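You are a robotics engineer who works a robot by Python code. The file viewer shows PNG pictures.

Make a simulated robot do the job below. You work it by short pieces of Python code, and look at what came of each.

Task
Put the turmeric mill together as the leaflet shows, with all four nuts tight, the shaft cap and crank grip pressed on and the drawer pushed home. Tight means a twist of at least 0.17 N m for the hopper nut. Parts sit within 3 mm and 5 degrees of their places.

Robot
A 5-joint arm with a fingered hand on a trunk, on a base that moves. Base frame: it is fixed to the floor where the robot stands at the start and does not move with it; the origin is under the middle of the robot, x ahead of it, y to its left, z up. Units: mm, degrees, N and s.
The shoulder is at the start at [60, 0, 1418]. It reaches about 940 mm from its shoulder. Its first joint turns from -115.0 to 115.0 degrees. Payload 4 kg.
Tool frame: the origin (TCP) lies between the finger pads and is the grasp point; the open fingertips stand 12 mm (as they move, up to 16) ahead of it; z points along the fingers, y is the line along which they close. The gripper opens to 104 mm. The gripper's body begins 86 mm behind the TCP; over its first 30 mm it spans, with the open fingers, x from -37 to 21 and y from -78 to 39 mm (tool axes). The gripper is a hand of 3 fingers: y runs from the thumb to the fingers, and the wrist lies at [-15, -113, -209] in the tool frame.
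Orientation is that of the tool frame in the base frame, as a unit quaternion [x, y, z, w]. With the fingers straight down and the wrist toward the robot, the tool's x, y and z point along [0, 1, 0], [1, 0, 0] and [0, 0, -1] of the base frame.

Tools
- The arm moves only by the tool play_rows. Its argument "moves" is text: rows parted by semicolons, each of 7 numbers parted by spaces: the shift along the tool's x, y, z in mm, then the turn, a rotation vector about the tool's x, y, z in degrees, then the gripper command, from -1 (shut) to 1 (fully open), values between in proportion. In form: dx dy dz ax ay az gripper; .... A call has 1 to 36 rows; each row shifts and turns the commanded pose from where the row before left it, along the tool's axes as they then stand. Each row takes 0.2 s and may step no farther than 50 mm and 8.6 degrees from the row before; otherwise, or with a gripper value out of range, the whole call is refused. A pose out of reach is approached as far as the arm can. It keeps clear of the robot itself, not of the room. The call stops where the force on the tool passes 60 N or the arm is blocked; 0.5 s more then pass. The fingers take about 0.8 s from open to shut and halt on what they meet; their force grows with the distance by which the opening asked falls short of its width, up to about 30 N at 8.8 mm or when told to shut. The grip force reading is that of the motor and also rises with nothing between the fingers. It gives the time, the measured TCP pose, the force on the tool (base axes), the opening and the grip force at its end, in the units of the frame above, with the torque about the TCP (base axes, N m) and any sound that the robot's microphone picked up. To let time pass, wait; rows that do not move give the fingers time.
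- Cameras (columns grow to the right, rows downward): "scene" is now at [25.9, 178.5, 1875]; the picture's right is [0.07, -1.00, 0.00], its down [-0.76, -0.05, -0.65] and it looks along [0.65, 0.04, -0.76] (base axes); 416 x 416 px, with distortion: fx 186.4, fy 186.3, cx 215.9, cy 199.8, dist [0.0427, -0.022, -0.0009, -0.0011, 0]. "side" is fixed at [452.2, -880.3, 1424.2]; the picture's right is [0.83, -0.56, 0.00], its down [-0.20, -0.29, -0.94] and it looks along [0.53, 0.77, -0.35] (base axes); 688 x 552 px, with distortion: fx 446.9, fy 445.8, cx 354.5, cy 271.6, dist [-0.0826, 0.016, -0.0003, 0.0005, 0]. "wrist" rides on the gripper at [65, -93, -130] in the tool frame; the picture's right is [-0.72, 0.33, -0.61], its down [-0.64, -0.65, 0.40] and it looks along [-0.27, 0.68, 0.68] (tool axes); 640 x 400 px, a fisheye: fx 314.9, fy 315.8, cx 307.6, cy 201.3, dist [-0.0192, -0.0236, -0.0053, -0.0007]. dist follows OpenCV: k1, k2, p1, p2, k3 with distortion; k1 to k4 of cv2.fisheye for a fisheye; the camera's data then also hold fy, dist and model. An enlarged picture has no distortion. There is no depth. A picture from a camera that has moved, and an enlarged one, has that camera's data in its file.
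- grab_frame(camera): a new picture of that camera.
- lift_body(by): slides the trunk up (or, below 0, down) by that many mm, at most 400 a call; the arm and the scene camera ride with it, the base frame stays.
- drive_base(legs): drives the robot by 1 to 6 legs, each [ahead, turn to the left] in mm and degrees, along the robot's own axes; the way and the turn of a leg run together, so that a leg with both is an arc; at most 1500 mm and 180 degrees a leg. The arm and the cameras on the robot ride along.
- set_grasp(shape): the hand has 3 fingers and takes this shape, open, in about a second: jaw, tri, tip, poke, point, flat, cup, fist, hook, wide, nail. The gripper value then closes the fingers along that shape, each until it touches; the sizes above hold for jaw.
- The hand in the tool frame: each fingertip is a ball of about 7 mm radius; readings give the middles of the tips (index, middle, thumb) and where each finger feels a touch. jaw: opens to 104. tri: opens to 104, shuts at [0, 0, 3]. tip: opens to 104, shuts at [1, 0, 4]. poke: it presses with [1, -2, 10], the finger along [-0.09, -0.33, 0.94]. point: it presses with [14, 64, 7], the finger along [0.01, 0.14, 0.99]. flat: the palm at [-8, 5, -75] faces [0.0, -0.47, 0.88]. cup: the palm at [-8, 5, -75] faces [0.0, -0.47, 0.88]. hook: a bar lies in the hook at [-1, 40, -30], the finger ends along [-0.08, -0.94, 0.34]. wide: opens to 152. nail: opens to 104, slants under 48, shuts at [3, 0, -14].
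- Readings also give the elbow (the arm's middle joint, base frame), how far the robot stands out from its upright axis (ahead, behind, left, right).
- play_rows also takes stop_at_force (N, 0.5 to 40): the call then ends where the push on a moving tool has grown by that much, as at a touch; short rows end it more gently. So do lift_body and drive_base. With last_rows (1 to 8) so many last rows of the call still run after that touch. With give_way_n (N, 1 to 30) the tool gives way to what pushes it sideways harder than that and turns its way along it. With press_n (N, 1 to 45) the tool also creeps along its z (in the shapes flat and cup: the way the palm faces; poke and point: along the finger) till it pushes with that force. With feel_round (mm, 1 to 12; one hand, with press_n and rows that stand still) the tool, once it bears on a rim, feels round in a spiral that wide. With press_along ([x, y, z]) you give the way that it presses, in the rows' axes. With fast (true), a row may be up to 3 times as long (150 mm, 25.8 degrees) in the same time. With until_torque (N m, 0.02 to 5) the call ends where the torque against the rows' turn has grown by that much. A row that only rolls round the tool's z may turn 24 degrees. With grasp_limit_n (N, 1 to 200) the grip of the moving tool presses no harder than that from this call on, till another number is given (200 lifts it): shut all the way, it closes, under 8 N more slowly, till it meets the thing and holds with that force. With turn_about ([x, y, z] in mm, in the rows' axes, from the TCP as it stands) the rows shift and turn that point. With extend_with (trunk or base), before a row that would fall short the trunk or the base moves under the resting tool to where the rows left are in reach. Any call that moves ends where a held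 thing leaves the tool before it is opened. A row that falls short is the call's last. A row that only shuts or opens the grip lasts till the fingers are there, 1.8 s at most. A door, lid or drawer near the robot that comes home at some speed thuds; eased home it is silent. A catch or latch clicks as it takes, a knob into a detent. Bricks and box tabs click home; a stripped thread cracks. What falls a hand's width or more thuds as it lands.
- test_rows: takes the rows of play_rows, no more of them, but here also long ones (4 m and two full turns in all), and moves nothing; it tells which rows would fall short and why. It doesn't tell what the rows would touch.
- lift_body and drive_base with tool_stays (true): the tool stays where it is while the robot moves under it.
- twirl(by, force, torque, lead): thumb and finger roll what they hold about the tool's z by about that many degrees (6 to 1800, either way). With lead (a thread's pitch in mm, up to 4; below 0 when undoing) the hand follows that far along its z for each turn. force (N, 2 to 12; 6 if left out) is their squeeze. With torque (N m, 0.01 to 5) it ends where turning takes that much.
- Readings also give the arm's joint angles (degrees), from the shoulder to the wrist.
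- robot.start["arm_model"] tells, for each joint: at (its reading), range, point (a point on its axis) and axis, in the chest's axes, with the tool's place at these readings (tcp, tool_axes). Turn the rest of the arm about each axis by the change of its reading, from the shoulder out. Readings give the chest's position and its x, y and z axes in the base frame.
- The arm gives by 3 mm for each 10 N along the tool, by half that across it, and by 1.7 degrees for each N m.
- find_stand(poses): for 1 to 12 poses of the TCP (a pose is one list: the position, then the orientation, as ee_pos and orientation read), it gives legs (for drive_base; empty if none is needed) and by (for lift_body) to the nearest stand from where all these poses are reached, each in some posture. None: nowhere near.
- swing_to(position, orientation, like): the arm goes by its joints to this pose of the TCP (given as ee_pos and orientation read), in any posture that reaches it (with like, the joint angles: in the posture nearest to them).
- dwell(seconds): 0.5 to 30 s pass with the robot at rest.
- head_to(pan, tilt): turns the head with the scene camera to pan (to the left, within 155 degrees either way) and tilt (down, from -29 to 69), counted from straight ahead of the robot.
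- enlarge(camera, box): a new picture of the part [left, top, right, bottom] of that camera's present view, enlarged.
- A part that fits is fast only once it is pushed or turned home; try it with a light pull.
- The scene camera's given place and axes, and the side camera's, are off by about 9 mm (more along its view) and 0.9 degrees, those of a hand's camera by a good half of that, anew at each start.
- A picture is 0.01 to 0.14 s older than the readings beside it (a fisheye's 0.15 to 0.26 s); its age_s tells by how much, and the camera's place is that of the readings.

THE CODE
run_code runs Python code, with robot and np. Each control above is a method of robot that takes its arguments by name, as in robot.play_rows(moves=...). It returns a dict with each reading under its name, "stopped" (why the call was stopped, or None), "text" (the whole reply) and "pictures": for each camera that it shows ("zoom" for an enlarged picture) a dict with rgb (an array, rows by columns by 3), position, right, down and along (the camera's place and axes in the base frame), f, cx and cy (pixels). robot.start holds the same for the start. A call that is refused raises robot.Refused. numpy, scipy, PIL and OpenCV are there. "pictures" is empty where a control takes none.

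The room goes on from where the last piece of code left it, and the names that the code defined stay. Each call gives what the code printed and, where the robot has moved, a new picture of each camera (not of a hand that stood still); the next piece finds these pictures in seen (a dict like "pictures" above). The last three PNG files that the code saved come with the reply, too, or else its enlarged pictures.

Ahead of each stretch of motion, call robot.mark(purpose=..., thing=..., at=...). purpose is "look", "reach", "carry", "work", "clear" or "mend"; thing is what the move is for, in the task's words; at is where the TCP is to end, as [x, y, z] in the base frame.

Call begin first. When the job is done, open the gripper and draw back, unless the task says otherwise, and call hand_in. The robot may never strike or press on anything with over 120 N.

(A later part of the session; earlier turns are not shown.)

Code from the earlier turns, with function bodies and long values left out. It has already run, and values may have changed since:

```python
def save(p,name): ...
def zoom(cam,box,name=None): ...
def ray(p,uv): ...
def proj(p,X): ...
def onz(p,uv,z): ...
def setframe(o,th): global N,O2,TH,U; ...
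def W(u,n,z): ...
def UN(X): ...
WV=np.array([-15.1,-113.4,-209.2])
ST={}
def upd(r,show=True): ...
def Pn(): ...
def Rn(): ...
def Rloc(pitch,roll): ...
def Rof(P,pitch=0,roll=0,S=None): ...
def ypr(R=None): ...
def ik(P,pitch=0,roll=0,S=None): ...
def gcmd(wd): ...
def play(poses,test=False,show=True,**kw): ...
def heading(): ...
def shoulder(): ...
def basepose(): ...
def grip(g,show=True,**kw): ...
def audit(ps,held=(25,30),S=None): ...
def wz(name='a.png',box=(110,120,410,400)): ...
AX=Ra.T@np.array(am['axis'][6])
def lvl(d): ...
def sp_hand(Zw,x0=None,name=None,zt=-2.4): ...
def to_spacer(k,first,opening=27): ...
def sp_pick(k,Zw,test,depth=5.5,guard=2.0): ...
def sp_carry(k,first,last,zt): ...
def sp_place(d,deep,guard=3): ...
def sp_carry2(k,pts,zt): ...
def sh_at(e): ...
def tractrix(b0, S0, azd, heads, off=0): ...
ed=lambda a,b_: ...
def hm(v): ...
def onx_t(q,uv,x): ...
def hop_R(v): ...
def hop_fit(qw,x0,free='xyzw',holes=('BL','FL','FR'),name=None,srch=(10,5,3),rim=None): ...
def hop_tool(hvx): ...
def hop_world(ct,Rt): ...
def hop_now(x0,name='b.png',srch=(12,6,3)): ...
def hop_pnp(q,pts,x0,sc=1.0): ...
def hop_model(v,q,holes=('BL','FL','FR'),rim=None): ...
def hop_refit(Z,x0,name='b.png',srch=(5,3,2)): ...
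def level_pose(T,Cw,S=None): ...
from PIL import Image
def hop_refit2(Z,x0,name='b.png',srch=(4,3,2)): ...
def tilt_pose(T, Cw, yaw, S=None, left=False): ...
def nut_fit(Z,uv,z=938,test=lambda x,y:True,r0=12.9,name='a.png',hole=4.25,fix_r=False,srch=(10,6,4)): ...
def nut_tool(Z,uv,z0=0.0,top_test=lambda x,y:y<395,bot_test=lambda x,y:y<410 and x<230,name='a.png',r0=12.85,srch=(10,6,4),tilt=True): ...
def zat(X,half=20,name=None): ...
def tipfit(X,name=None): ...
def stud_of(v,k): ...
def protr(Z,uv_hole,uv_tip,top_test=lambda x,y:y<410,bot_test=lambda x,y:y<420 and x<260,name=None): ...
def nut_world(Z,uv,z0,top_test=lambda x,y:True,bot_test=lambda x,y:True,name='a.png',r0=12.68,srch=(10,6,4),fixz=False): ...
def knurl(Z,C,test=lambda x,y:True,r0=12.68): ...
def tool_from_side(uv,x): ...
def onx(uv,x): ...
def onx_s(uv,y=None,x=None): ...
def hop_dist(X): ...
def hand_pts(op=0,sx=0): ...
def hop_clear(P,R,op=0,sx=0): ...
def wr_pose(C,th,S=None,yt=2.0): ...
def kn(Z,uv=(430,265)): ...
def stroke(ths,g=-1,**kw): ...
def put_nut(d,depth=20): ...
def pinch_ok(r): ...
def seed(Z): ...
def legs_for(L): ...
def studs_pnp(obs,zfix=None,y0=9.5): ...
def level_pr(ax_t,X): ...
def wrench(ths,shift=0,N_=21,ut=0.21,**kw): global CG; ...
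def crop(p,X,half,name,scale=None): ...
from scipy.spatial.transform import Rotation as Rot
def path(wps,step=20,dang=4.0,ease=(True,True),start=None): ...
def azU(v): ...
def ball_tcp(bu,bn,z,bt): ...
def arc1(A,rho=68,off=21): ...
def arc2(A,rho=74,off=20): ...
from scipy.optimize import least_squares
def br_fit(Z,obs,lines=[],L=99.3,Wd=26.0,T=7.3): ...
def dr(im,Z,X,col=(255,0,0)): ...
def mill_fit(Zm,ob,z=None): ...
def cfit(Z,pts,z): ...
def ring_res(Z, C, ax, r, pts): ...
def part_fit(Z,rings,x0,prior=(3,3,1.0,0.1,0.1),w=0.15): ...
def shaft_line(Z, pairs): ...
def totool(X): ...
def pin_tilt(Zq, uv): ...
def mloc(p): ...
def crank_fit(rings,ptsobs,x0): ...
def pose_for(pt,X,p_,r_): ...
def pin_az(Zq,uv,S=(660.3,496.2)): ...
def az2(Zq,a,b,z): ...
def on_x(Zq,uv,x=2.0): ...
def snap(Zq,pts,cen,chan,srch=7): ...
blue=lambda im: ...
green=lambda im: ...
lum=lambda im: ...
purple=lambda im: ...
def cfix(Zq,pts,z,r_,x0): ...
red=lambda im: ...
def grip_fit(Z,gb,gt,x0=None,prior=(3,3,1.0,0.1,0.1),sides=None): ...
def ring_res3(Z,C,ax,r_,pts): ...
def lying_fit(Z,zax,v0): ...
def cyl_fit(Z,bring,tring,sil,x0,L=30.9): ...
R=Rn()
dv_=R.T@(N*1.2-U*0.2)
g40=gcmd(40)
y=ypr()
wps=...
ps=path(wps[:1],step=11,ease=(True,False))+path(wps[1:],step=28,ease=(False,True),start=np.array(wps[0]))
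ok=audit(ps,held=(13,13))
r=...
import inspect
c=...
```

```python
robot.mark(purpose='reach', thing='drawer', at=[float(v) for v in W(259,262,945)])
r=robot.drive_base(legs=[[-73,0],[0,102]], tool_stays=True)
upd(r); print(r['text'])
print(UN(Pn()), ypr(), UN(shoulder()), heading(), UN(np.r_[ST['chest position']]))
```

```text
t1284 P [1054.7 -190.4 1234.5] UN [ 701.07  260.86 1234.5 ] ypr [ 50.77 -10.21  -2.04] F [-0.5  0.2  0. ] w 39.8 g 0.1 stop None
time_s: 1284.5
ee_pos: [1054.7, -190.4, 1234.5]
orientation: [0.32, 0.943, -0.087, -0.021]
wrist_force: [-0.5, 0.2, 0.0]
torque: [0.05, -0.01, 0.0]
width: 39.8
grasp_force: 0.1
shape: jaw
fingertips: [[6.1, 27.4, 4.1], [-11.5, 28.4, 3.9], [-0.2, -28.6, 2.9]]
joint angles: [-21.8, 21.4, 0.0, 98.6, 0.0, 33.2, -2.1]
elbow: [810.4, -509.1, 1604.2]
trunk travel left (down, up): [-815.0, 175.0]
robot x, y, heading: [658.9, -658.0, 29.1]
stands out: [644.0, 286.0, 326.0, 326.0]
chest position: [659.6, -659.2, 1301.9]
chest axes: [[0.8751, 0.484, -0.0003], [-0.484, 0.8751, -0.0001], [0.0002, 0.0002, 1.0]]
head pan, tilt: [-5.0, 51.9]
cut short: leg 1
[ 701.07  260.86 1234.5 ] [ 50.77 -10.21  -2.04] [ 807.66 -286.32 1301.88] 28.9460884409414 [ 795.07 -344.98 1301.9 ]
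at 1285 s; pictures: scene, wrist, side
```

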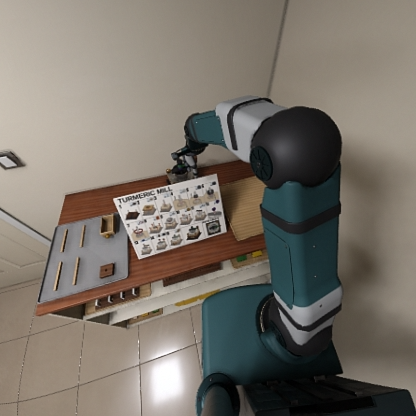

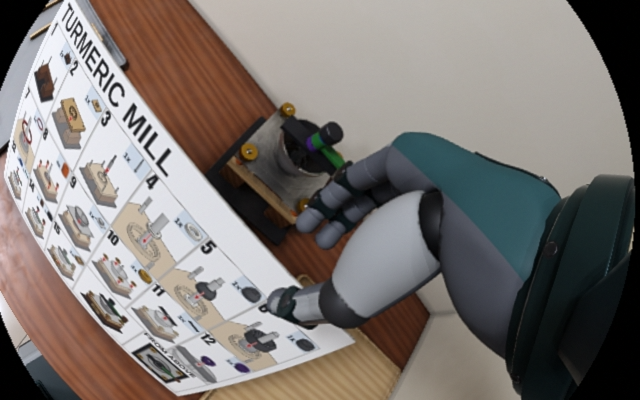

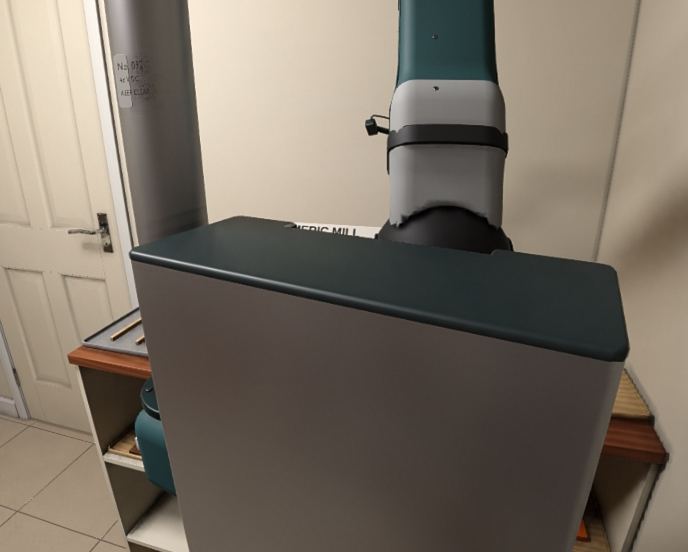

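```python
ps=path([(695,245,1242,-36.9,0,gcmd(44))],step=25,dang=6)
ok=audit(ps,held=(5,5))
if ok:
    play(ps)
    r=robot.drive_base(legs=[[-15,0],[0,102]], tool_stays=True)
    upd(r); print(r['text'])
    print(UN(Pn()), ypr(), UN(shoulder()), heading(), UN(np.r_[ST['chest position']]))
```

```text
rows 6 leaflet gap 19 fing at [ 695.  245. 1242.] D 519..602 wall 268
t1286 P [1038.2 -195.  1241.5] UN [ 693.7   245.39 1241.5 ] ypr [ 44.48 -36.44  -7.29] F [0.2 0.1 0.1] w 42.7 g 0.1 stop None
t1302 P [1029.  -188.2 1240.1] UN [ 682.53  242.92 1240.1 ] ypr [ 80.16 -36.47  27.56] F [-1.1  0.1  0.6] w 42.7 g 0.1 stop None
time_s: 1301.8
ee_pos: [1029.0, -188.2, 1240.1]
orientation: [0.304, 0.899, -0.299, -0.102]
wrist_force: [-1.1, 0.1, 0.6]
torque: [-0.02, 0.0, 0.0]
width: 42.7
grasp_force: 0.1
shape: jaw
fingertips: [[6.8, 28.7, 4.9], [-11.5, 28.4, 3.9], [-0.2, -29.8, 3.1]]
joint angles: [87.3, 50.8, 0.0, 47.1, 0.0, 82.0, -7.8]
elbow: [810.0, -422.2, 1489.2]
trunk travel left (down, up): [-815.0, 175.0]
robot x, y, heading: [646.4, -668.5, 131.9]
stands out: [286.0, 286.0, 326.0, 694.0]
chest position: [645.6, -667.3, 1303.0]
chest axes: [[-0.6702, 0.7422, 0.0], [-0.7422, -0.6702, 0.0001], [0.0001, 0.0001, 1.0]]
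head pan, tilt: [-5.0, 51.9]
[ 682.53  242.92 1240.1 ] [ 80.16 -36.47  27.56] [ 731.99 -361.93 1303.  ] 132.08175568441433 [ 791.98 -360.86 1303.  ]
at 1302 s; pictures: scene, wrist, side
```

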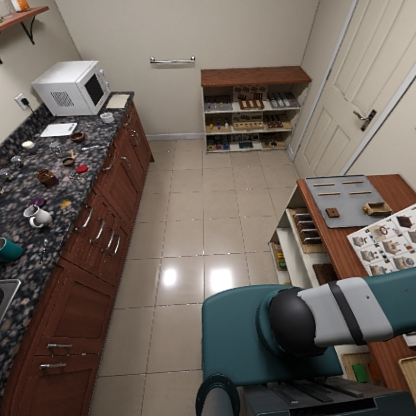

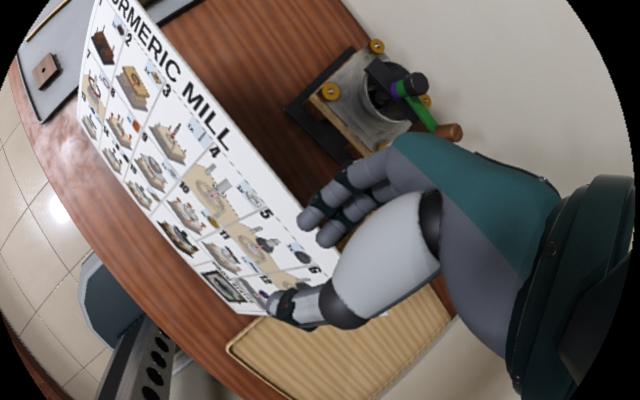

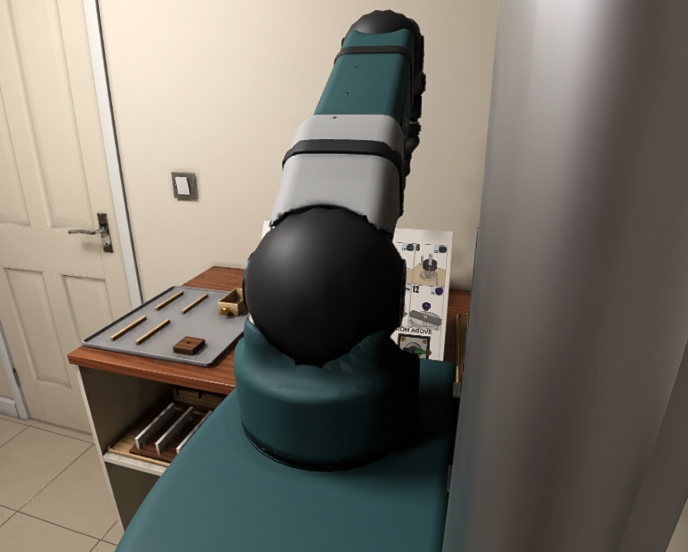

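```python
P=W(259.5,262,945)
for su in [260,270,280,290,300]:
    S=W(su,-368,1303); R=Rof(P,-12,0,S); print(su, azU(R[:,1]) , ik(P,-12,0,S))
z1=zoom('side',[200,270,280,340],'a.png')
z2=zoom('scene',[345,185,405,235],'b.png')
print(UN(Pn()), Rn(), Rof(Pn(),-36.5,-7.8))
```

```text
260 88.67206194895891 (array([92.17, 61.62, 80.76, 12.63]), np.float64(577.1756935538053))
270 89.58162068723773 (array([91.26, 61.63, 80.73, 12.64]), np.float64(577.2607779251628))
280 90.49104422294768 (array([90.35, 61.66, 80.66, 12.68]), np.float64(577.5005013104853))
290 91.39987489680895 (array([89.44, 61.71, 80.55, 12.74]), np.float64(577.8946929402564))
300 92.30765709763423 (array([88.54, 61.78, 80.38, 12.83]), np.float64(578.4430725487888))
[ 682.53  242.92 1240.1 ] [[-0.79  0.49 -0.37]
 [ 0.61  0.64 -0.48]
 [ 0.   -0.6  -0.8 ]] [[-0.79  0.49 -0.36]
 [ 0.61  0.64 -0.47]
 [-0.   -0.59 -0.8 ]]
at 1302 s; pictures: a.png, b.png
```

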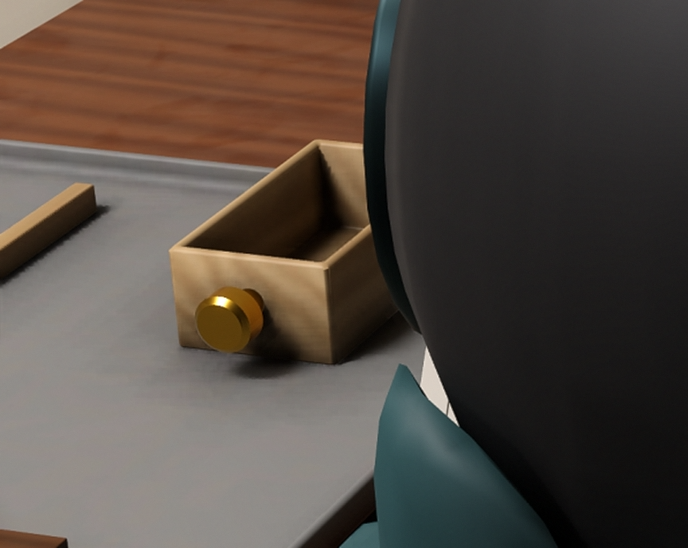

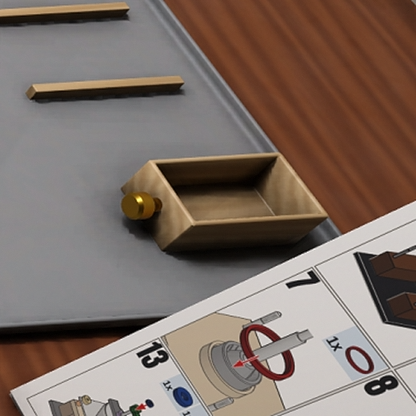

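```python
c=[UN(onz(z2,p,961)) for p in [(151,161),(277,153),(328,219),(196,226)]]
print(np.array(c)); 
for a,b in [(0,1),(3,2),(0,3),(1,2)]:
    d=c[b]-c[a]; print(a,b,np.hypot(*d[:2]),np.degrees(np.arctan2(d[1],d[0])))
c=[UN(onz(z1,p,961)) for p in [(170,250),(317,141),(330,264)]]
print(np.array(c))
for a,b in [(0,1),(0,2)]:
    d=c[b]-c[a]; print(a,b,np.hypot(*d[:2]),np.degrees(np.arctan2(d[1],d[0])))
```

```text
[[231.61 305.83 961.  ]
 [230.99 404.66 961.  ]
 [291.25 404.33 961.  ]
 [290.45 305.35 961.  ]]
0 1 98.83030686249306 90.36226789831213
3 2 98.98806323643511 89.5328719018882
0 3 58.83589919864818 -0.47656538697970563
1 2 60.266693630358894 -0.3165174559570418
[[236.7  247.64 961.  ]
 [237.68 341.93 961.  ]
 [291.96 250.96 961.  ]]
0 1 94.29018433002179 89.40450875537587
0 2 55.35997179326443 3.438497051659025
at 1302 s; pictures: none, as the robot has not moved
```

```python
r=robot.drive_base(legs=[[455,0]])
upd(r)
print(UN(Pn()), UN(shoulder()), heading(), ST['joint angles'])
def rollnow(): return ST['joint angles'][6]
def pitchnow():
    a=Rn()@AX; S=shoulder(); w=Pn()+Rn()@WV; h=(w-S)[:2]; h/=np.linalg.norm(h)
    return np.degrees(np.arctan2(a[:2]@h,-a[2]))-np.degrees(np.arctan2(AX[1],AX[2]))
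def st0(): return np.r_[UN(Pn()),pitchnow(),rollnow(),ST['g']]
print(st0())
if r['stopped'] is None:
    ps=path([(250,255,1120,-20,-2,gcmd(52)),(259.5,262,1010,-12,0,gcmd(52))],step=28,dang=5,start=st0())
    if audit(ps,held=(5,5)):
        play(ps); robot.dwell(seconds=0.5)
```

```text
t1305 P [ 718.5  152.2 1241.5] UN [ 221.91  232.36 1241.5 ] ypr [ 45.9  -36.5   -6.85] F [-0.4  0.7  0.4] w 42.7 g 0.1 stop None
[ 221.91  232.36 1241.5 ] [ 272.68 -371.05 1302.08] 132.28448076844353 [87.3, 50.8, 0.0, 47.1, 0.0, 82.0, -7.8]
[ 221.91  232.36 1241.5   -36.9    -7.8    -0.15]
rows 12 leaflet gap 70 wrist at [ 259.5  262.  1010. ] D 569..659 wall 264
t1308 P [ 766.5  144.  1009.7] UN [ 259.62  263.17 1009.7 ] ypr [ 41.06 -11.76   0.14] F [ 0.3 -0.4  0.4] w 51.4 g 0.1 stop None
at 1308 s; pictures: scene, wrist, side
```

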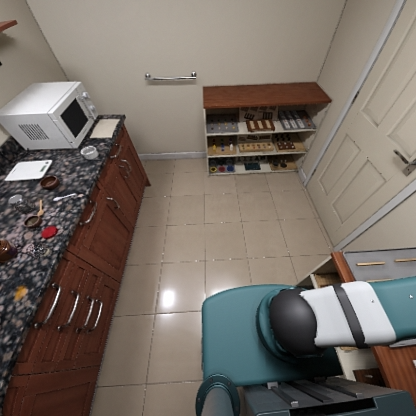

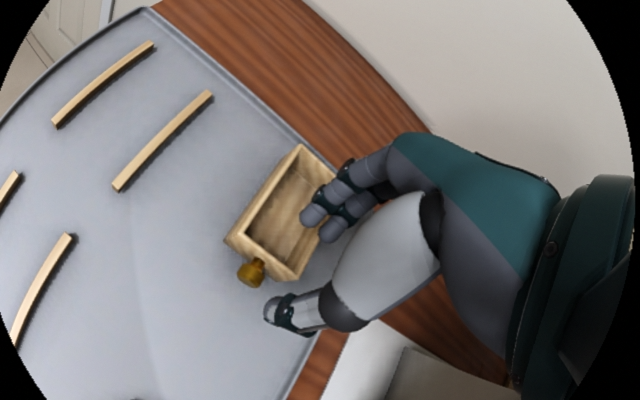

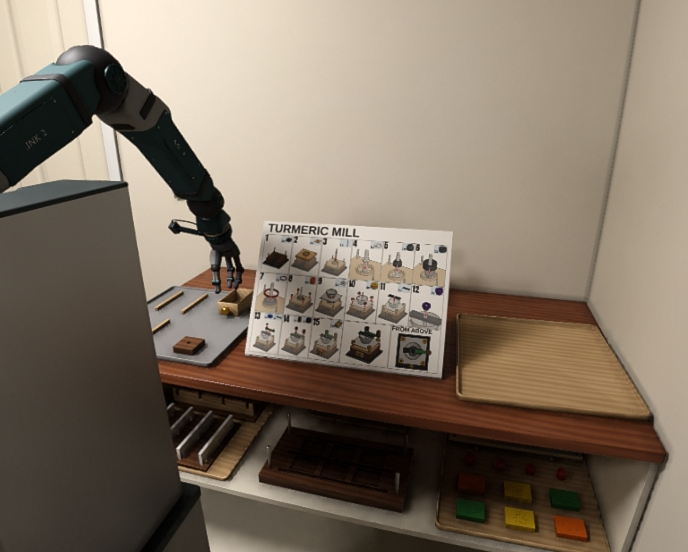

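```python
W0=robot.grab_frame(camera='wrist')['pictures']['wrist']
Z=wz('a.png',(200,135,360,295))
Zs=zoom('side',[195,255,275,335],'b.png')
Zl=zoom('side',[300,305,450,385],'c.png')
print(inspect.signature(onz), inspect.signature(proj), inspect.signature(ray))
```

```text
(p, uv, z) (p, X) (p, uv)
at 1308 s; pictures: a.png, b.png, c.png
```

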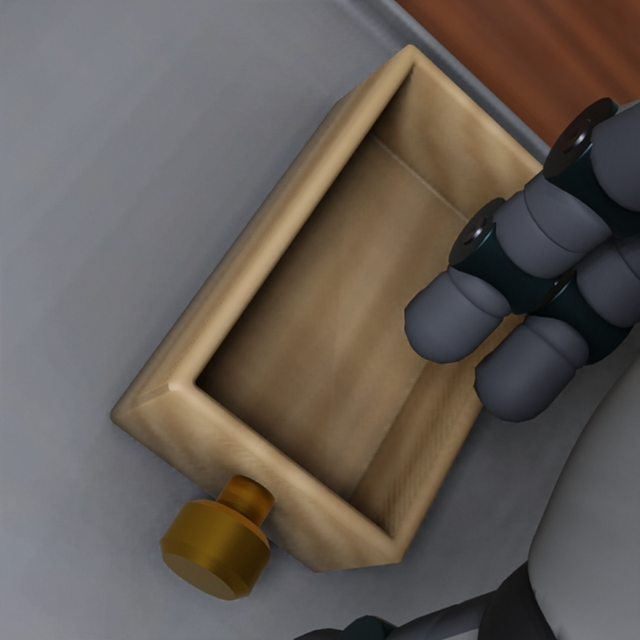

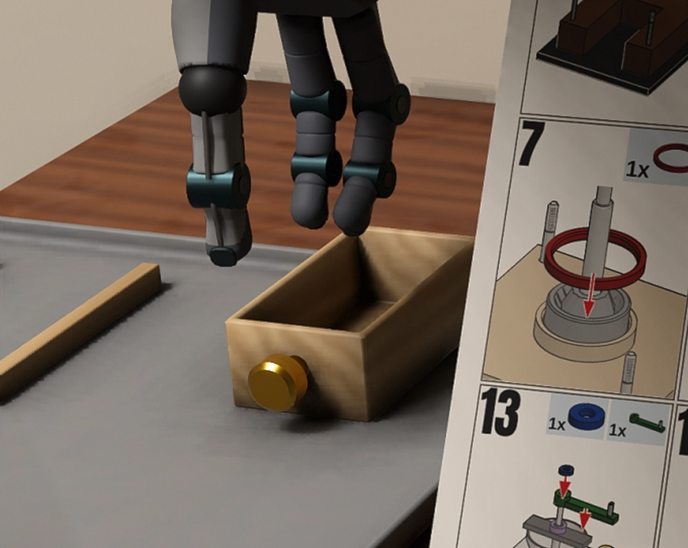

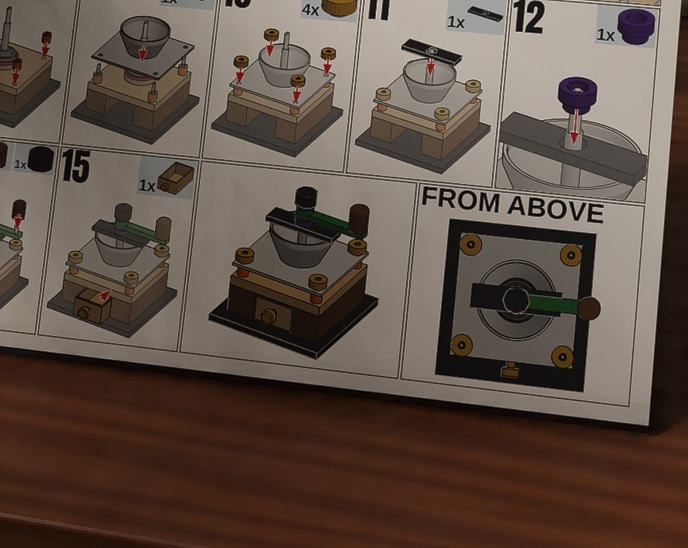

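```python
def dr_model(x):
    u,n,z,yaw,w,l,h=x[:7]; t=x[7]
    a=np.radians(yaw); ex=np.array([np.cos(a),np.sin(a),0]); ey=np.array([-np.sin(a),np.cos(a),0]); o=np.array([u,n,z])
    f=lambda X,Y,Zz: W(*(o+ex*X+ey*Y+np.array([0,0,Zz])))
    return f
obs={'tfl':(169,387),'tbl':(412,42),'tfr':(402,563),'bfl':(107,418),'bfr':(316,574),'ifl':(194,382),'ifr':(393,539),'ibl':(414,65)}
def dpts(w,l,h,t):
    return {'tfl':(-w/2,0,h),'tbl':(-w/2,l,h),'tfr':(w/2,0,h),'tbr':(w/2,l,h),'bfl':(-w/2,0,0),'bfr':(w/2,0,0),'bbl':(-w/2,l,0),'ifl':(-w/2+t,t,h),'ifr':(w/2-t,t,h),'ibl':(-w/2+t,l-t,h),'ibr':(w/2-t,l-t,h)}
def res(y):
    x=np.r_[y[0],y[1],925,y[2:]]; f=dr_model(x); D=dpts(*x[4:8])
    return np.concatenate([np.array(proj(Z,f(*D[k])))-np.array(v) for k,v in obs.items()])
s=least_squares(res,[259,271,0,57,98,36,4]); print(s.x, s.fun)
xd=np.r_[s.x[0],s.x[1],925,s.x[2:]]; f=dr_model(xd)
# knob face: centre on the axis
def res2(y):
    return np.array(proj(Z,f(0,y[0],y[1])))-np.array([199,576])
s2=least_squares(res2,[-18,18]); print('knob face y,z',s2.x)
# side view check
D=dpts(*xd[4:8])
for k,v in {'tfl':(225,322),'tfr':(363,337),'bfl':(234,405),'bfr':(367,421),'tbl':(371,227)}.items():
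    print(k,np.array(v)-proj(Zs,f(*D[k])))
for t,v in zip(ST['fingertips'],[(311,211),(353,215),(228,247)]):
    print('tip',np.array(v)-proj(Zs,Pn()+Rn()@np.array(t)))
for t,v in zip(ST['fingertips'],[(443,322),(514,383)]):
    print('tipw',np.array(v)-proj(Z,Pn()+Rn()@np.array(t)))
print(ST['fingertips'])
```

```text
[257.82 272.71   0.71  55.27  95.07  34.79   3.41] [-0.51 -0.45 -1.13  1.24 -1.8   0.96 -0.39 -0.27  0.11 -0.68  0.33  1.03  2.09 -0.85  1.35 -1.07]
knob face y,z [-19.47  19.57]
tfl [-20.7  25.8]
tfr [-16.6   26.21]
bfl [-21.42  25.23]
bfr [-20.98  25.88]
tbl [ 4.39 23.83]
tip [-9.97 26.45]
tip [-10.3   26.39]
tip [-9.45 32.5 ]
tipw [ 2.3  -4.99]
tipw [-1.68 -5.08]
[[6.1, 32.7, 4.2], [-11.1, 33.5, 4.2], [0.6, -34.5, 3.2]]
at 1308 s; pictures: none, as the robot has not moved
```

```python
robot.mark(purpose='reach', thing='drawer', at=[float(v) for v in W(257,266,947)])
ps=path([(257.3,265.8,975,-12,0,gcmd(39)),(257,266,947,-12,0,gcmd(37))],step=9,dang=3,start=st0())
if audit(ps,held=(5,5)):
    play(ps,stop_at_force=3); robot.dwell(seconds=0.5)
W0=robot.grab_frame(camera='wrist')['pictures']['wrist']
Z=wz('a.png',(230,130,430,330))
Zs=zoom('side',[205,280,265,340],'b.png')
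print(ST['fingertips'],ST.get('touch'))
```

```text
rows 8 leaflet gap 66 wrist at [257.01 265.99 951.49] D 571..584 wall 260
t1311 P [766.5 148.4 946.3] UN [256.3  266.06 946.3 ] ypr [ 41.54 -12.27   0.27] F [ 0.2 -0.8 -0.2] w 37.5 g 0.0 stop None
[[6.2, 24.7, 4.3], [-10.5, 26.3, 4.4], [-0.4, -26.5, 2.6]] [[2.6, 9.8, 3.8], [-9.0, 10.9, 4.3], [-1.8, -11.1, 2.5]]
at 1312 s; pictures: scene, wrist, side, a.png, b.png
```

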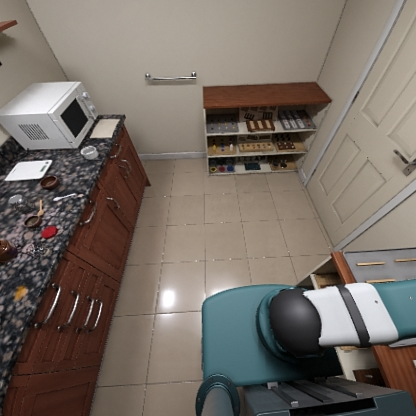

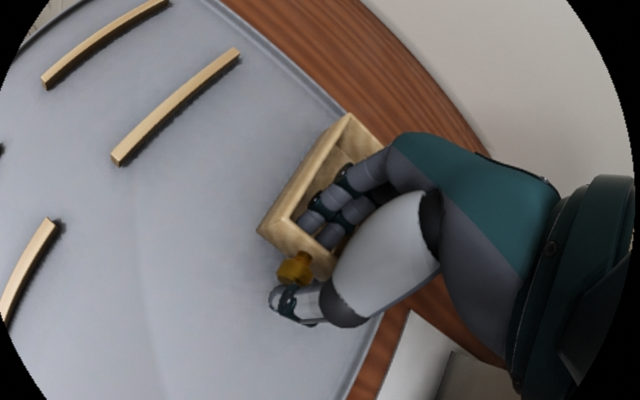

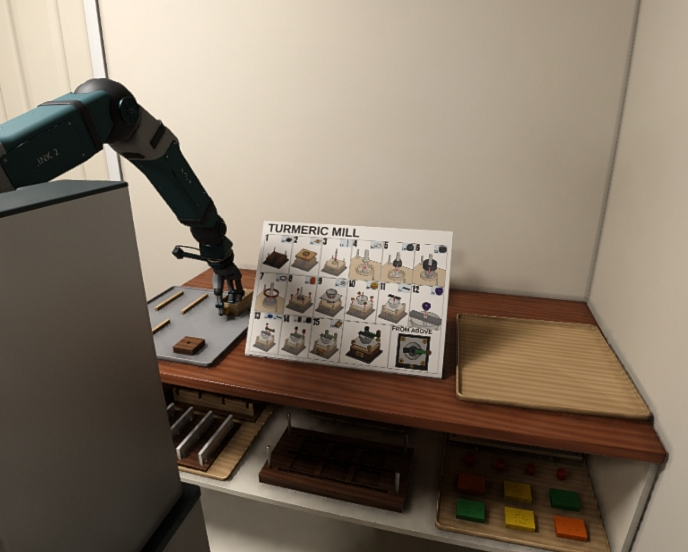

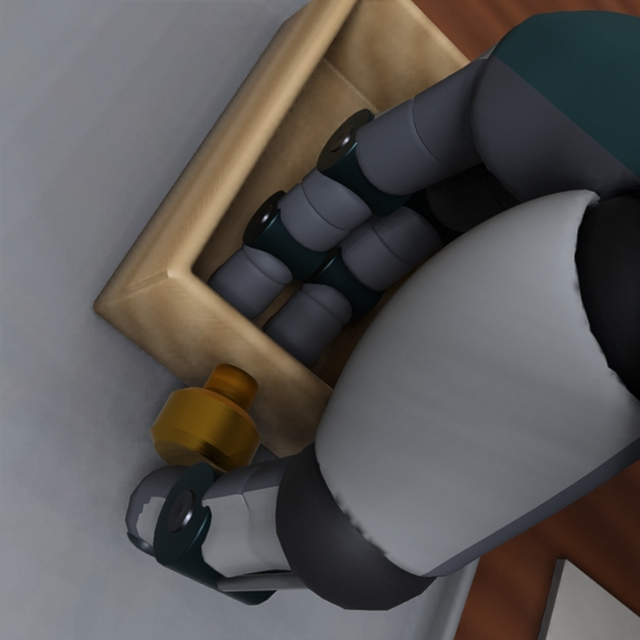

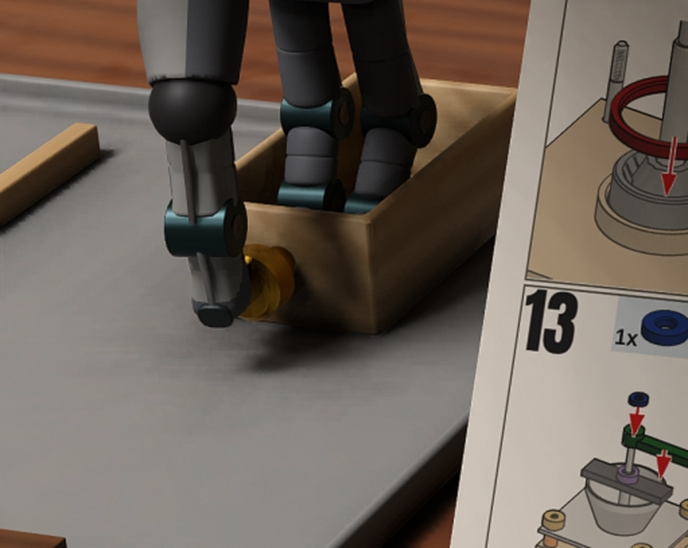

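```python
P1=np.array([766.5,144.,1009.7]); R1=Rof(P1,-11.76,0.14)
camt=Rn().T@(np.array(Z['position'])-Pn()); print(camt)
C1=P1+R1@camt
f=dr_model(xd); D=dpts(*xd[4:8])
o2={'tfl':(164,270),'bfl':(93,308),'ifl':(190,267)}
def r3(y):
    return np.concatenate([np.array(proj(Z,C1+(f(*D[k])-C1)*y[0]))-np.array(v) for k,v in o2.items()])
s=least_squares(r3,[1.0]); print(s.x,s.fun)
g=lambda *a: C1+(f(*a)-C1)*s.x[0]
print('front bottom',UN(g(0,0,0)),'knob',UN(g(0,-19.5,19.5)),'size',xd[4:8]*s.x[0])
im=Image.fromarray(Z['rgb']).copy() if 'Image' in globals() else None
from PIL import Image, ImageDraw
im=Image.fromarray(Z['rgb']).copy(); d=ImageDraw.Draw(im)
def circ(d,cam,fn,y,zc,rad,col):
    pts=[tuple(proj(cam,fn(rad*np.cos(a),y,zc+rad*np.sin(a)))) for a in np.linspace(0,2*np.pi,40)]; d.line(pts,fill=col)
circ(d,Z,g,-19.5,18.5,8.3,'red'); circ(d,Z,g,-17,18.5,11,'lime'); circ(d,Z,g,-9,18.5,11,'lime'); circ(d,Z,g,0,18.5,5,'cyan')
im.save('a.png')
for t in ST['fingertips']: print(UN(Pn()+Rn()@np.array(t)))
```

```text
[  64.84  -93.1  -129.23]
[1.07] [ 2.62  0.25 -4.3  -1.73  0.33  0.49]
front bottom [261.98 277.59 909.85] knob [262.24 256.8  930.63] size [ 58.91 101.33  37.07   3.64]
[249.99 289.26 936.86]
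[266.68 290.87 936.39]
[256.82 239.62 949.39]
at 1312 s; pictures: a.png
```

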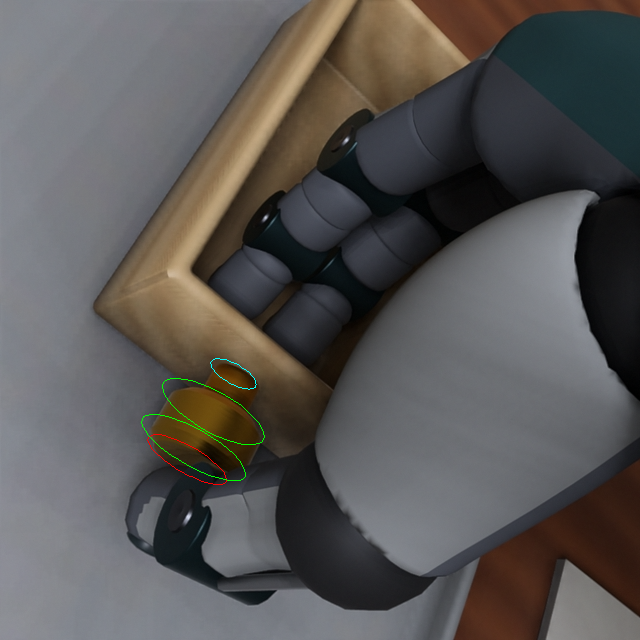

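```python
r=grip(-1,grasp_limit_n=10)
r=robot.dwell(seconds=0.5); upd(r); print(r.get('touch'),r['fingertips'],r['grasp_force'])
W0=robot.grab_frame(camera='wrist')['pictures']['wrist']
Z=wz('a.png',(230,130,430,330))
Zs=zoom('side',[205,280,265,340],'b.png')
```

```text
t1313 P [766.5 148.4 946.2] UN [256.3  266.06 946.2 ] ypr [ 41.54 -12.27   0.27] F [0.  0.1 0.1] w 22.9 g 10.3 stop None
tips [[5.9, 16.3, 4.1], [-11.6, 16.6, 3.5], [0.7, -19.3, 1.7]] touch [[6.0, 12.5, 4.2], [-11.3, 11.7, 4.1], [0.4, -13.0, 1.1]]
t1314 P [766.3 148.7 946.3] UN [255.95 266.11 946.3 ] ypr [ 41.54 -12.27   0.27] F [-0.8  0.4 -0.2] w 22.0 g 10.1 stop None
[[5.2, 11.5, 4.9], [-11.1, 12.0, 3.7], [-0.3, -12.9, 0.8]] [[5.0, 15.5, 3.9], [-11.6, 16.6, 3.5], [-0.1, -19.6, 2.5]] 10.1
at 1314 s; pictures: scene, wrist, side, a.png, b.png
```

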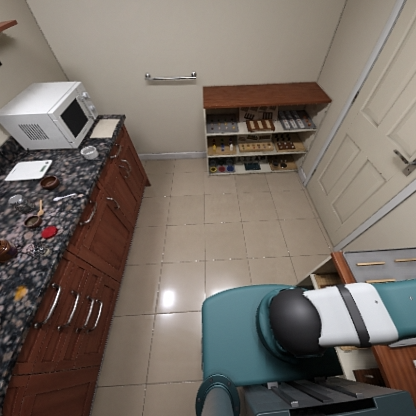

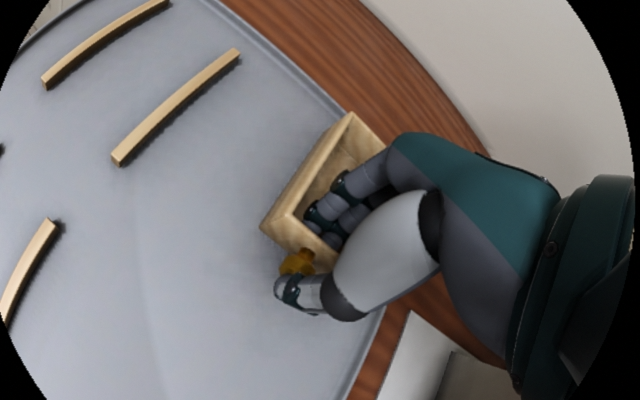

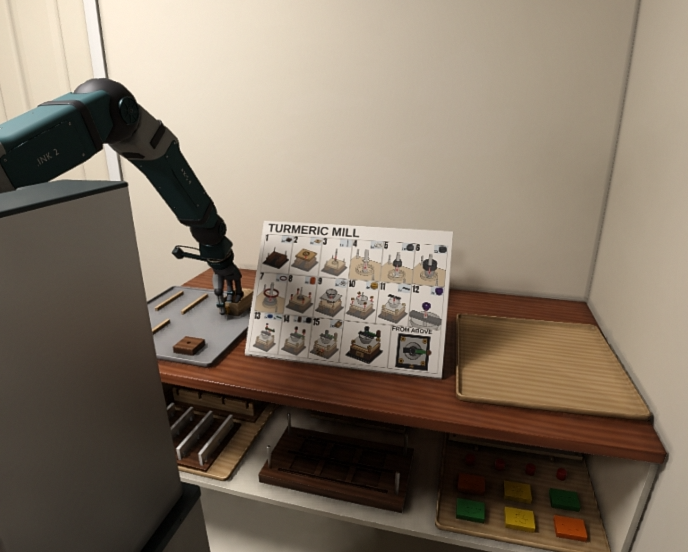

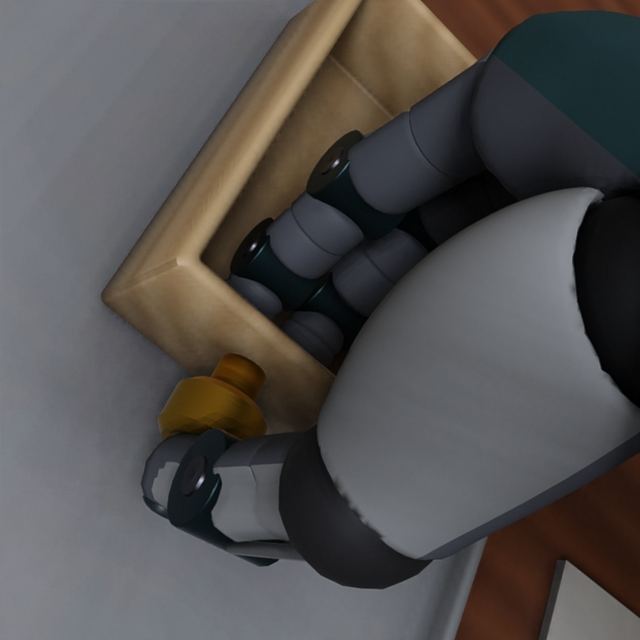

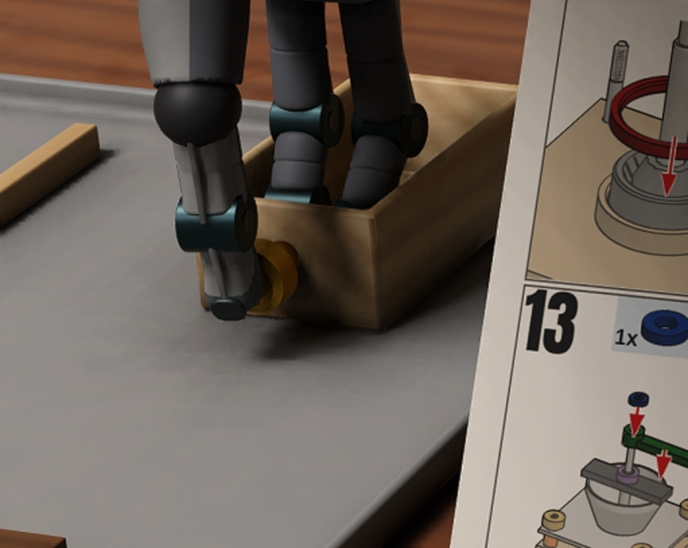

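```python
robot.mark(purpose='carry', thing='drawer', at=[float(v) for v in W(690,335,975)])
ps=path([(256,266,985,-12,0,-1)],step=8,dang=3,start=st0())
play(ps); r=robot.dwell(seconds=0.6); upd(r); print(r.get('touch'),r['fingertips'],r['grasp_force'],r.get('mean force'))
W0=robot.grab_frame(camera='wrist')['pictures']['wrist']
Z=wz('a.png',(220,100,450,330))
Zs=zoom('side',[205,265,265,325],'b.png')
```

```text
t1316 P [766.3 149.2 985.1] UN [255.57 266.44 985.1 ] ypr [ 41.3  -11.91   0.3 ] F [ 0.6 -0.4 -0.3] w 21.8 g 10.4 stop None
t1317 P [766.3 149.3 985.1] UN [255.49 266.5  985.1 ] ypr [ 41.3  -11.91   0.3 ] F [ 0.3 -0.2 -0.8] w 21.8 g 9.7 stop None
[[5.2, 11.7, 3.5], [-10.7, 11.9, 4.2], [0.4, -13.0, 1.4]] [[5.0, 15.5, 3.9], [-10.7, 16.2, 3.4], [0.6, -18.6, 2.3]] 9.7 [0.15, 0.39, -0.7]
at 1317 s; pictures: scene, wrist, side, a.png, b.png
```

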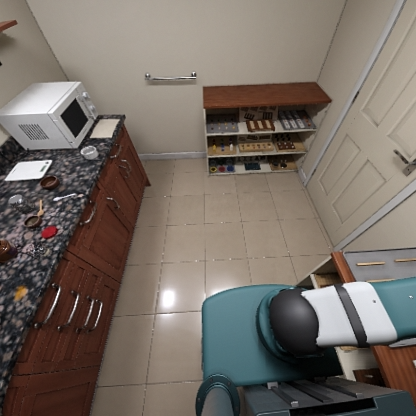

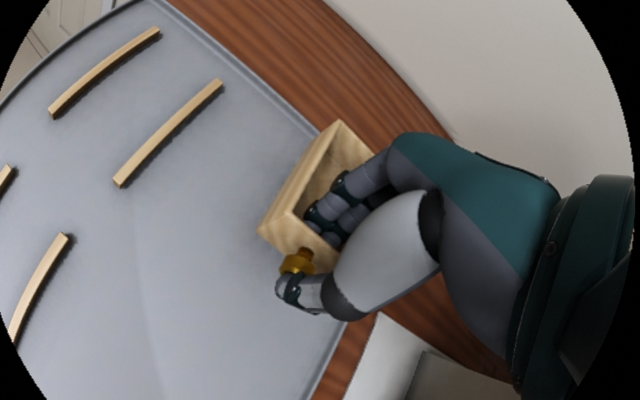

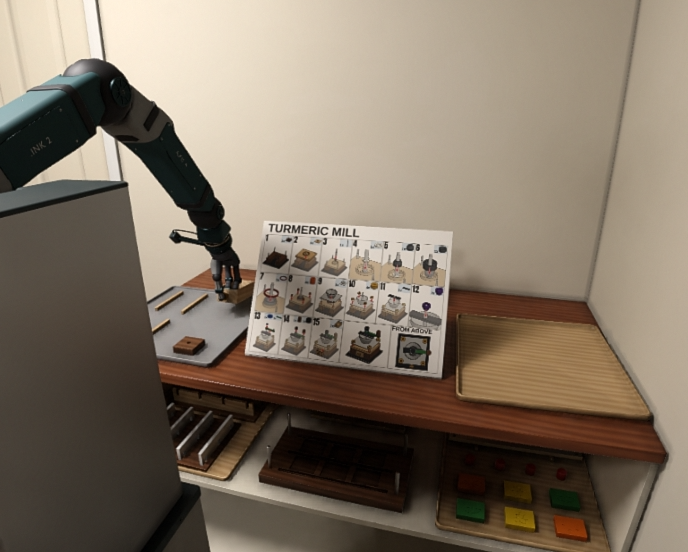

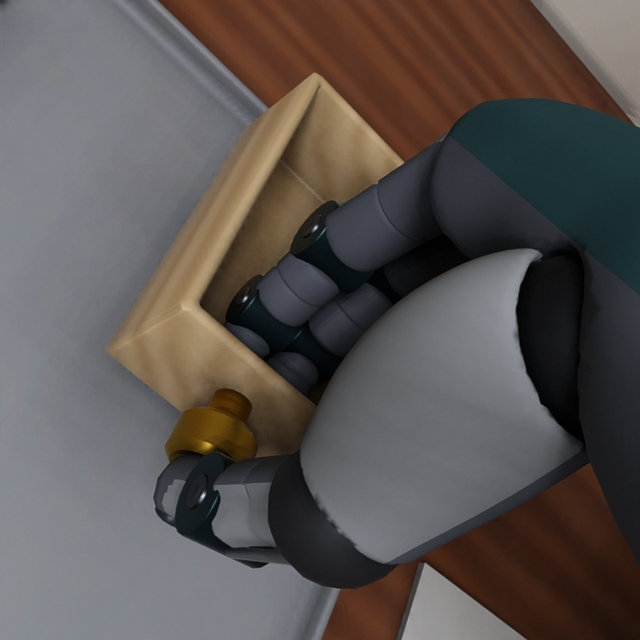

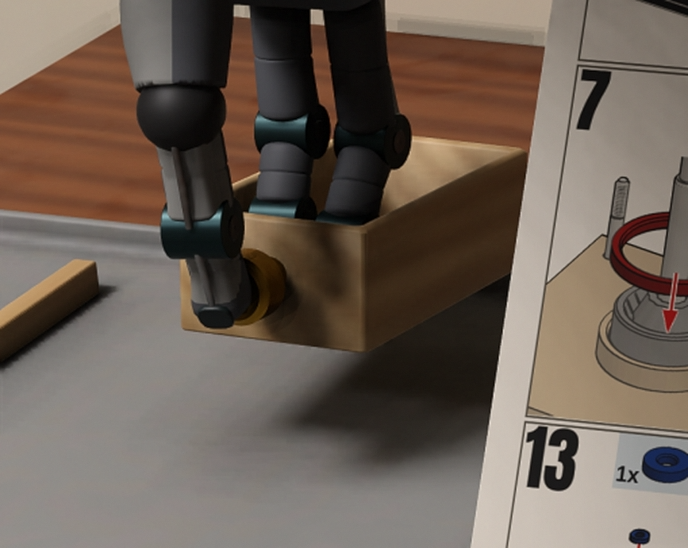

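```python
DW,DL,DH,DT=56,96.3,35.2,3.45
DP=dpts(DW,DL,DH,DT); DP['ibl0']=(-DW/2+DT,DL-DT,DT); DP['knob']=(0,-19.5,18.5)
def d_fit(Zc,obs,x0=None,prior=True):
    P,R=Zc['T']
    B=np.array([[-1,0,0],[0,1,0],[0,0,-1.]])  # drawer axes in tool at zero tilt
    def fn(x):
        M=Rot.from_rotvec(np.radians(x[3:])).as_matrix()@B
        return lambda *a: x[:3]+M@np.array(a,float)
    def rs(x):
        f=fn(x)
        e=[np.array(proj(Zc,P+R@f(*DP[k])))-np.array(v) for k,v in obs.items()]
        if prior: e.append([(f(*DP['knob'])[1]+13)*1.0,(f(*DP['knob'])[2]-4)*0.5,(f(*DP['knob'])[0]+0.5)*0.5])
        return np.concatenate(e)
    s=least_squares(rs,[0,8,22,0,0,0] if x0 is None else x0)
    return s.x,fn(s.x),s.fun
x,fd,e=d_fit(Z,{'tfl':(180,304),'bfl':(106,351),'ifl':(199,305),'tbl':(317,71),'ibl':(321,86),'ibl0':(281,158),'bbl':(247,124)})
print(x,e)
ax=Rn()@(fd(0,1,0)-fd(0,0,0)); print('axis az',azU(ax),'elev',np.degrees(np.arcsin(ax[2])), 'knob tool',fd(*DP['knob']))
sx=Rn()@(fd(1,0,0)-fd(0,0,0)); print('bank',np.degrees(np.arcsin(sx[2])))
```

```text
[-3.17 12.61 22.36 -4.73 -3.56  0.85] [ -1.91  -0.46   2.62   5.14  -1.61  -2.71   4.68   0.91   5.63   0.18 -16.89 -14.29   7.01  12.17   4.66   0.79  -0.63]
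axis az 89.28549511293099 elev -7.16657960463411 knob tool [-1.77 -8.34  5.57]
bank 3.5267552891891265
at 1317 s; pictures: none, as the robot has not moved
```

```python
ob={'tfl':(181,304),'bfl':(106,351),'ifl':(199,305),'tbl':(317,71),'ibl':(321,86)}
x,fd,e=d_fit(Z,ob); print(x,e)
EDG=[('tfl','tfr'),('tfl','tbl'),('tbl','tbr'),('tfr','tbr'),('tfl','bfl'),('bfl','bfr'),('tfr','bfr'),('bfl','bbl'),('bbl','tbl'),('ifl','ifr'),('ifl','ibl'),('ibl','ibr'),('bfr','bbr'),('bbr','tbr')]
DP['bbr']=(DW/2,DL,0)
def d_draw(cam,fw,name,off=(0,0),im=None):
    im=Image.fromarray(cam['rgb']).copy() if im is None else im; d=ImageDraw.Draw(im)
    for a,b in EDG: d.line([tuple(np.array(proj(cam,fw(*DP[a])))+off),tuple(np.array(proj(cam,fw(*DP[b])))+off)],fill='red')
    if name: im.save(name)
    return im
P,R=Z['T']; fw=lambda *a: P+R@fd(*a)
d_draw(Z,fw,'a.png')
off=np.array([362,224])-np.array(proj(Zs,fw(*DP['tfr']))); d_draw(Zs,fw,'b.png',off)
for j in robot.start['arm_model']['joints'] if isinstance(robot.start['arm_model'],dict) and 'joints' in robot.start['arm_model'] else [robot.start['arm_model']]: print(j)
```

```text
[-1.63 12.15 22.99 -3.8  -0.45 -0.16] [ 0.11  0.28 -2.43  2.92  0.77 -1.92  0.24 -0.05  1.06 -0.49  4.47  0.91 -0.52]
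{'at': [32.23, 96.53, 0.0, 133.4, 0.0, -115.17, 3.1], 'range': [[-112.0, 112.0], [-18.0, 155.0], [0.0, 0.0], [2.0, 147.0], [0.0, 0.0], [-115.0, 115.0], [-172.0, 172.0]], 'point': [[60.0, 0.0, -99.9], [60.0, 0.0, 0.1], [145.5, -54.0, -11.5], [341.6, -177.6, -75.7], [288.5, -144.1, -177.3], [132.4, -45.7, -332.6], [186.1, -79.6, -361.9]], 'axis': [[0.0, 0.0, -1.0], [0.5334, 0.8459, 0.0], [0.0, 0.0, 0.0], [0.5334, 0.8459, 0.0], [0.0, 0.0, 0.0], [0.5334, 0.8459, 0.0], [0.7681, -0.4843, -0.4188]], 'slides': [False, False, False, False, False, False, False], 'tcp': [310.0, -137.6, -462.4], 'tool_axes': [[0.5518, 0.8326, 0.0491], [0.7217, -0.5062, 0.4721], [0.4179, -0.225, -0.8802]]}
at 1317 s; pictures: a.png, b.png
```

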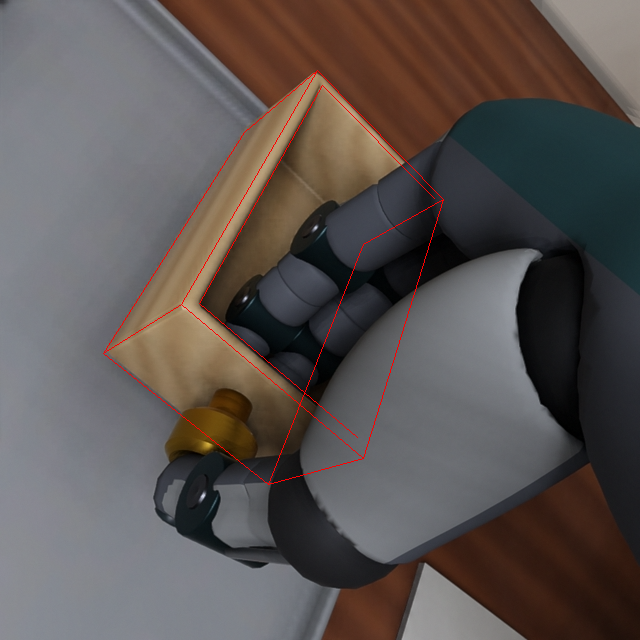

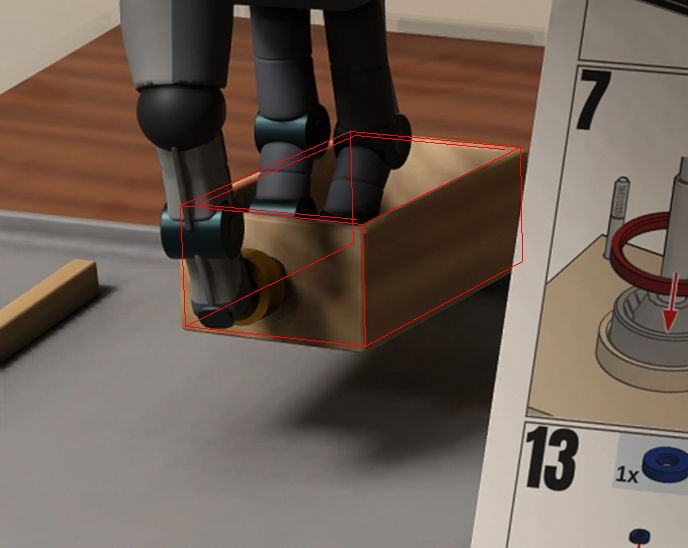

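```python
ps=path([(256,262,1080,-17,0,-1),(256,238,1262,-36.9,0,-1)],step=24,dang=4,start=st0())
if audit(ps,held=(25,28)):
    play(ps,test=True)
    play(ps); r=robot.dwell(seconds=0.5); upd(r); print(r.get('touch'),r['fingertips'],r['grasp_force'],r['joint angles'])
W0=robot.grab_frame(camera='wrist')['pictures']['wrist']
Z=wz('a.png',(220,100,450,330))
P,R=Z['T']; fw=lambda *a: P+R@fd(*a)
d_draw(Z,fw,'a.png')
print([UN(fw(*DP[k])) for k in ['bfl','bfr','bbl','bbr']])
```

```text
rows 15 leaflet gap 70 wrist at [255.57 266.19 996.2 ] D 576..671 wall 260
15 every row is in reach
fingertips at the last pose, as now bent (base frame): [[749.0, 141.0, 1249.0], [761.0, 130.0, 1249.0], [733.0, 120.0, 1271.0]]
t1320 P [ 745.6  131.2 1261.7] UN [ 255.55  239.01 1261.7 ] ypr [ 35.57 -36.47  -5.78] F [-0.5 -0.5 -0.5] w 21.8 g 10.2 stop None
t1321 P [ 745.5  131.1 1261.8] UN [ 255.56  238.86 1261.8 ] ypr [ 35.57 -36.47  -5.78] F [ 0.9  0.1 -0.9] w 21.1 g 9.5 stop None
[[4.6, 11.4, 3.6], [-11.0, 10.5, 4.2], [0.9, -13.2, 2.6]] [[5.0, 15.5, 3.9], [-11.3, 17.1, 4.4], [0.5, -18.4, 2.2]] 9.5 [90.9, 50.8, 0.0, 43.7, 0.0, 85.3, 0.0]
[array([ 229.22,  234.49, 1235.97]), array([ 285.22,  235.16, 1236.26]), array([ 228.52,  315.22, 1183.49]), array([ 284.52,  315.89, 1183.78])]
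at 1321 s; pictures: scene, wrist, side, a.png
```

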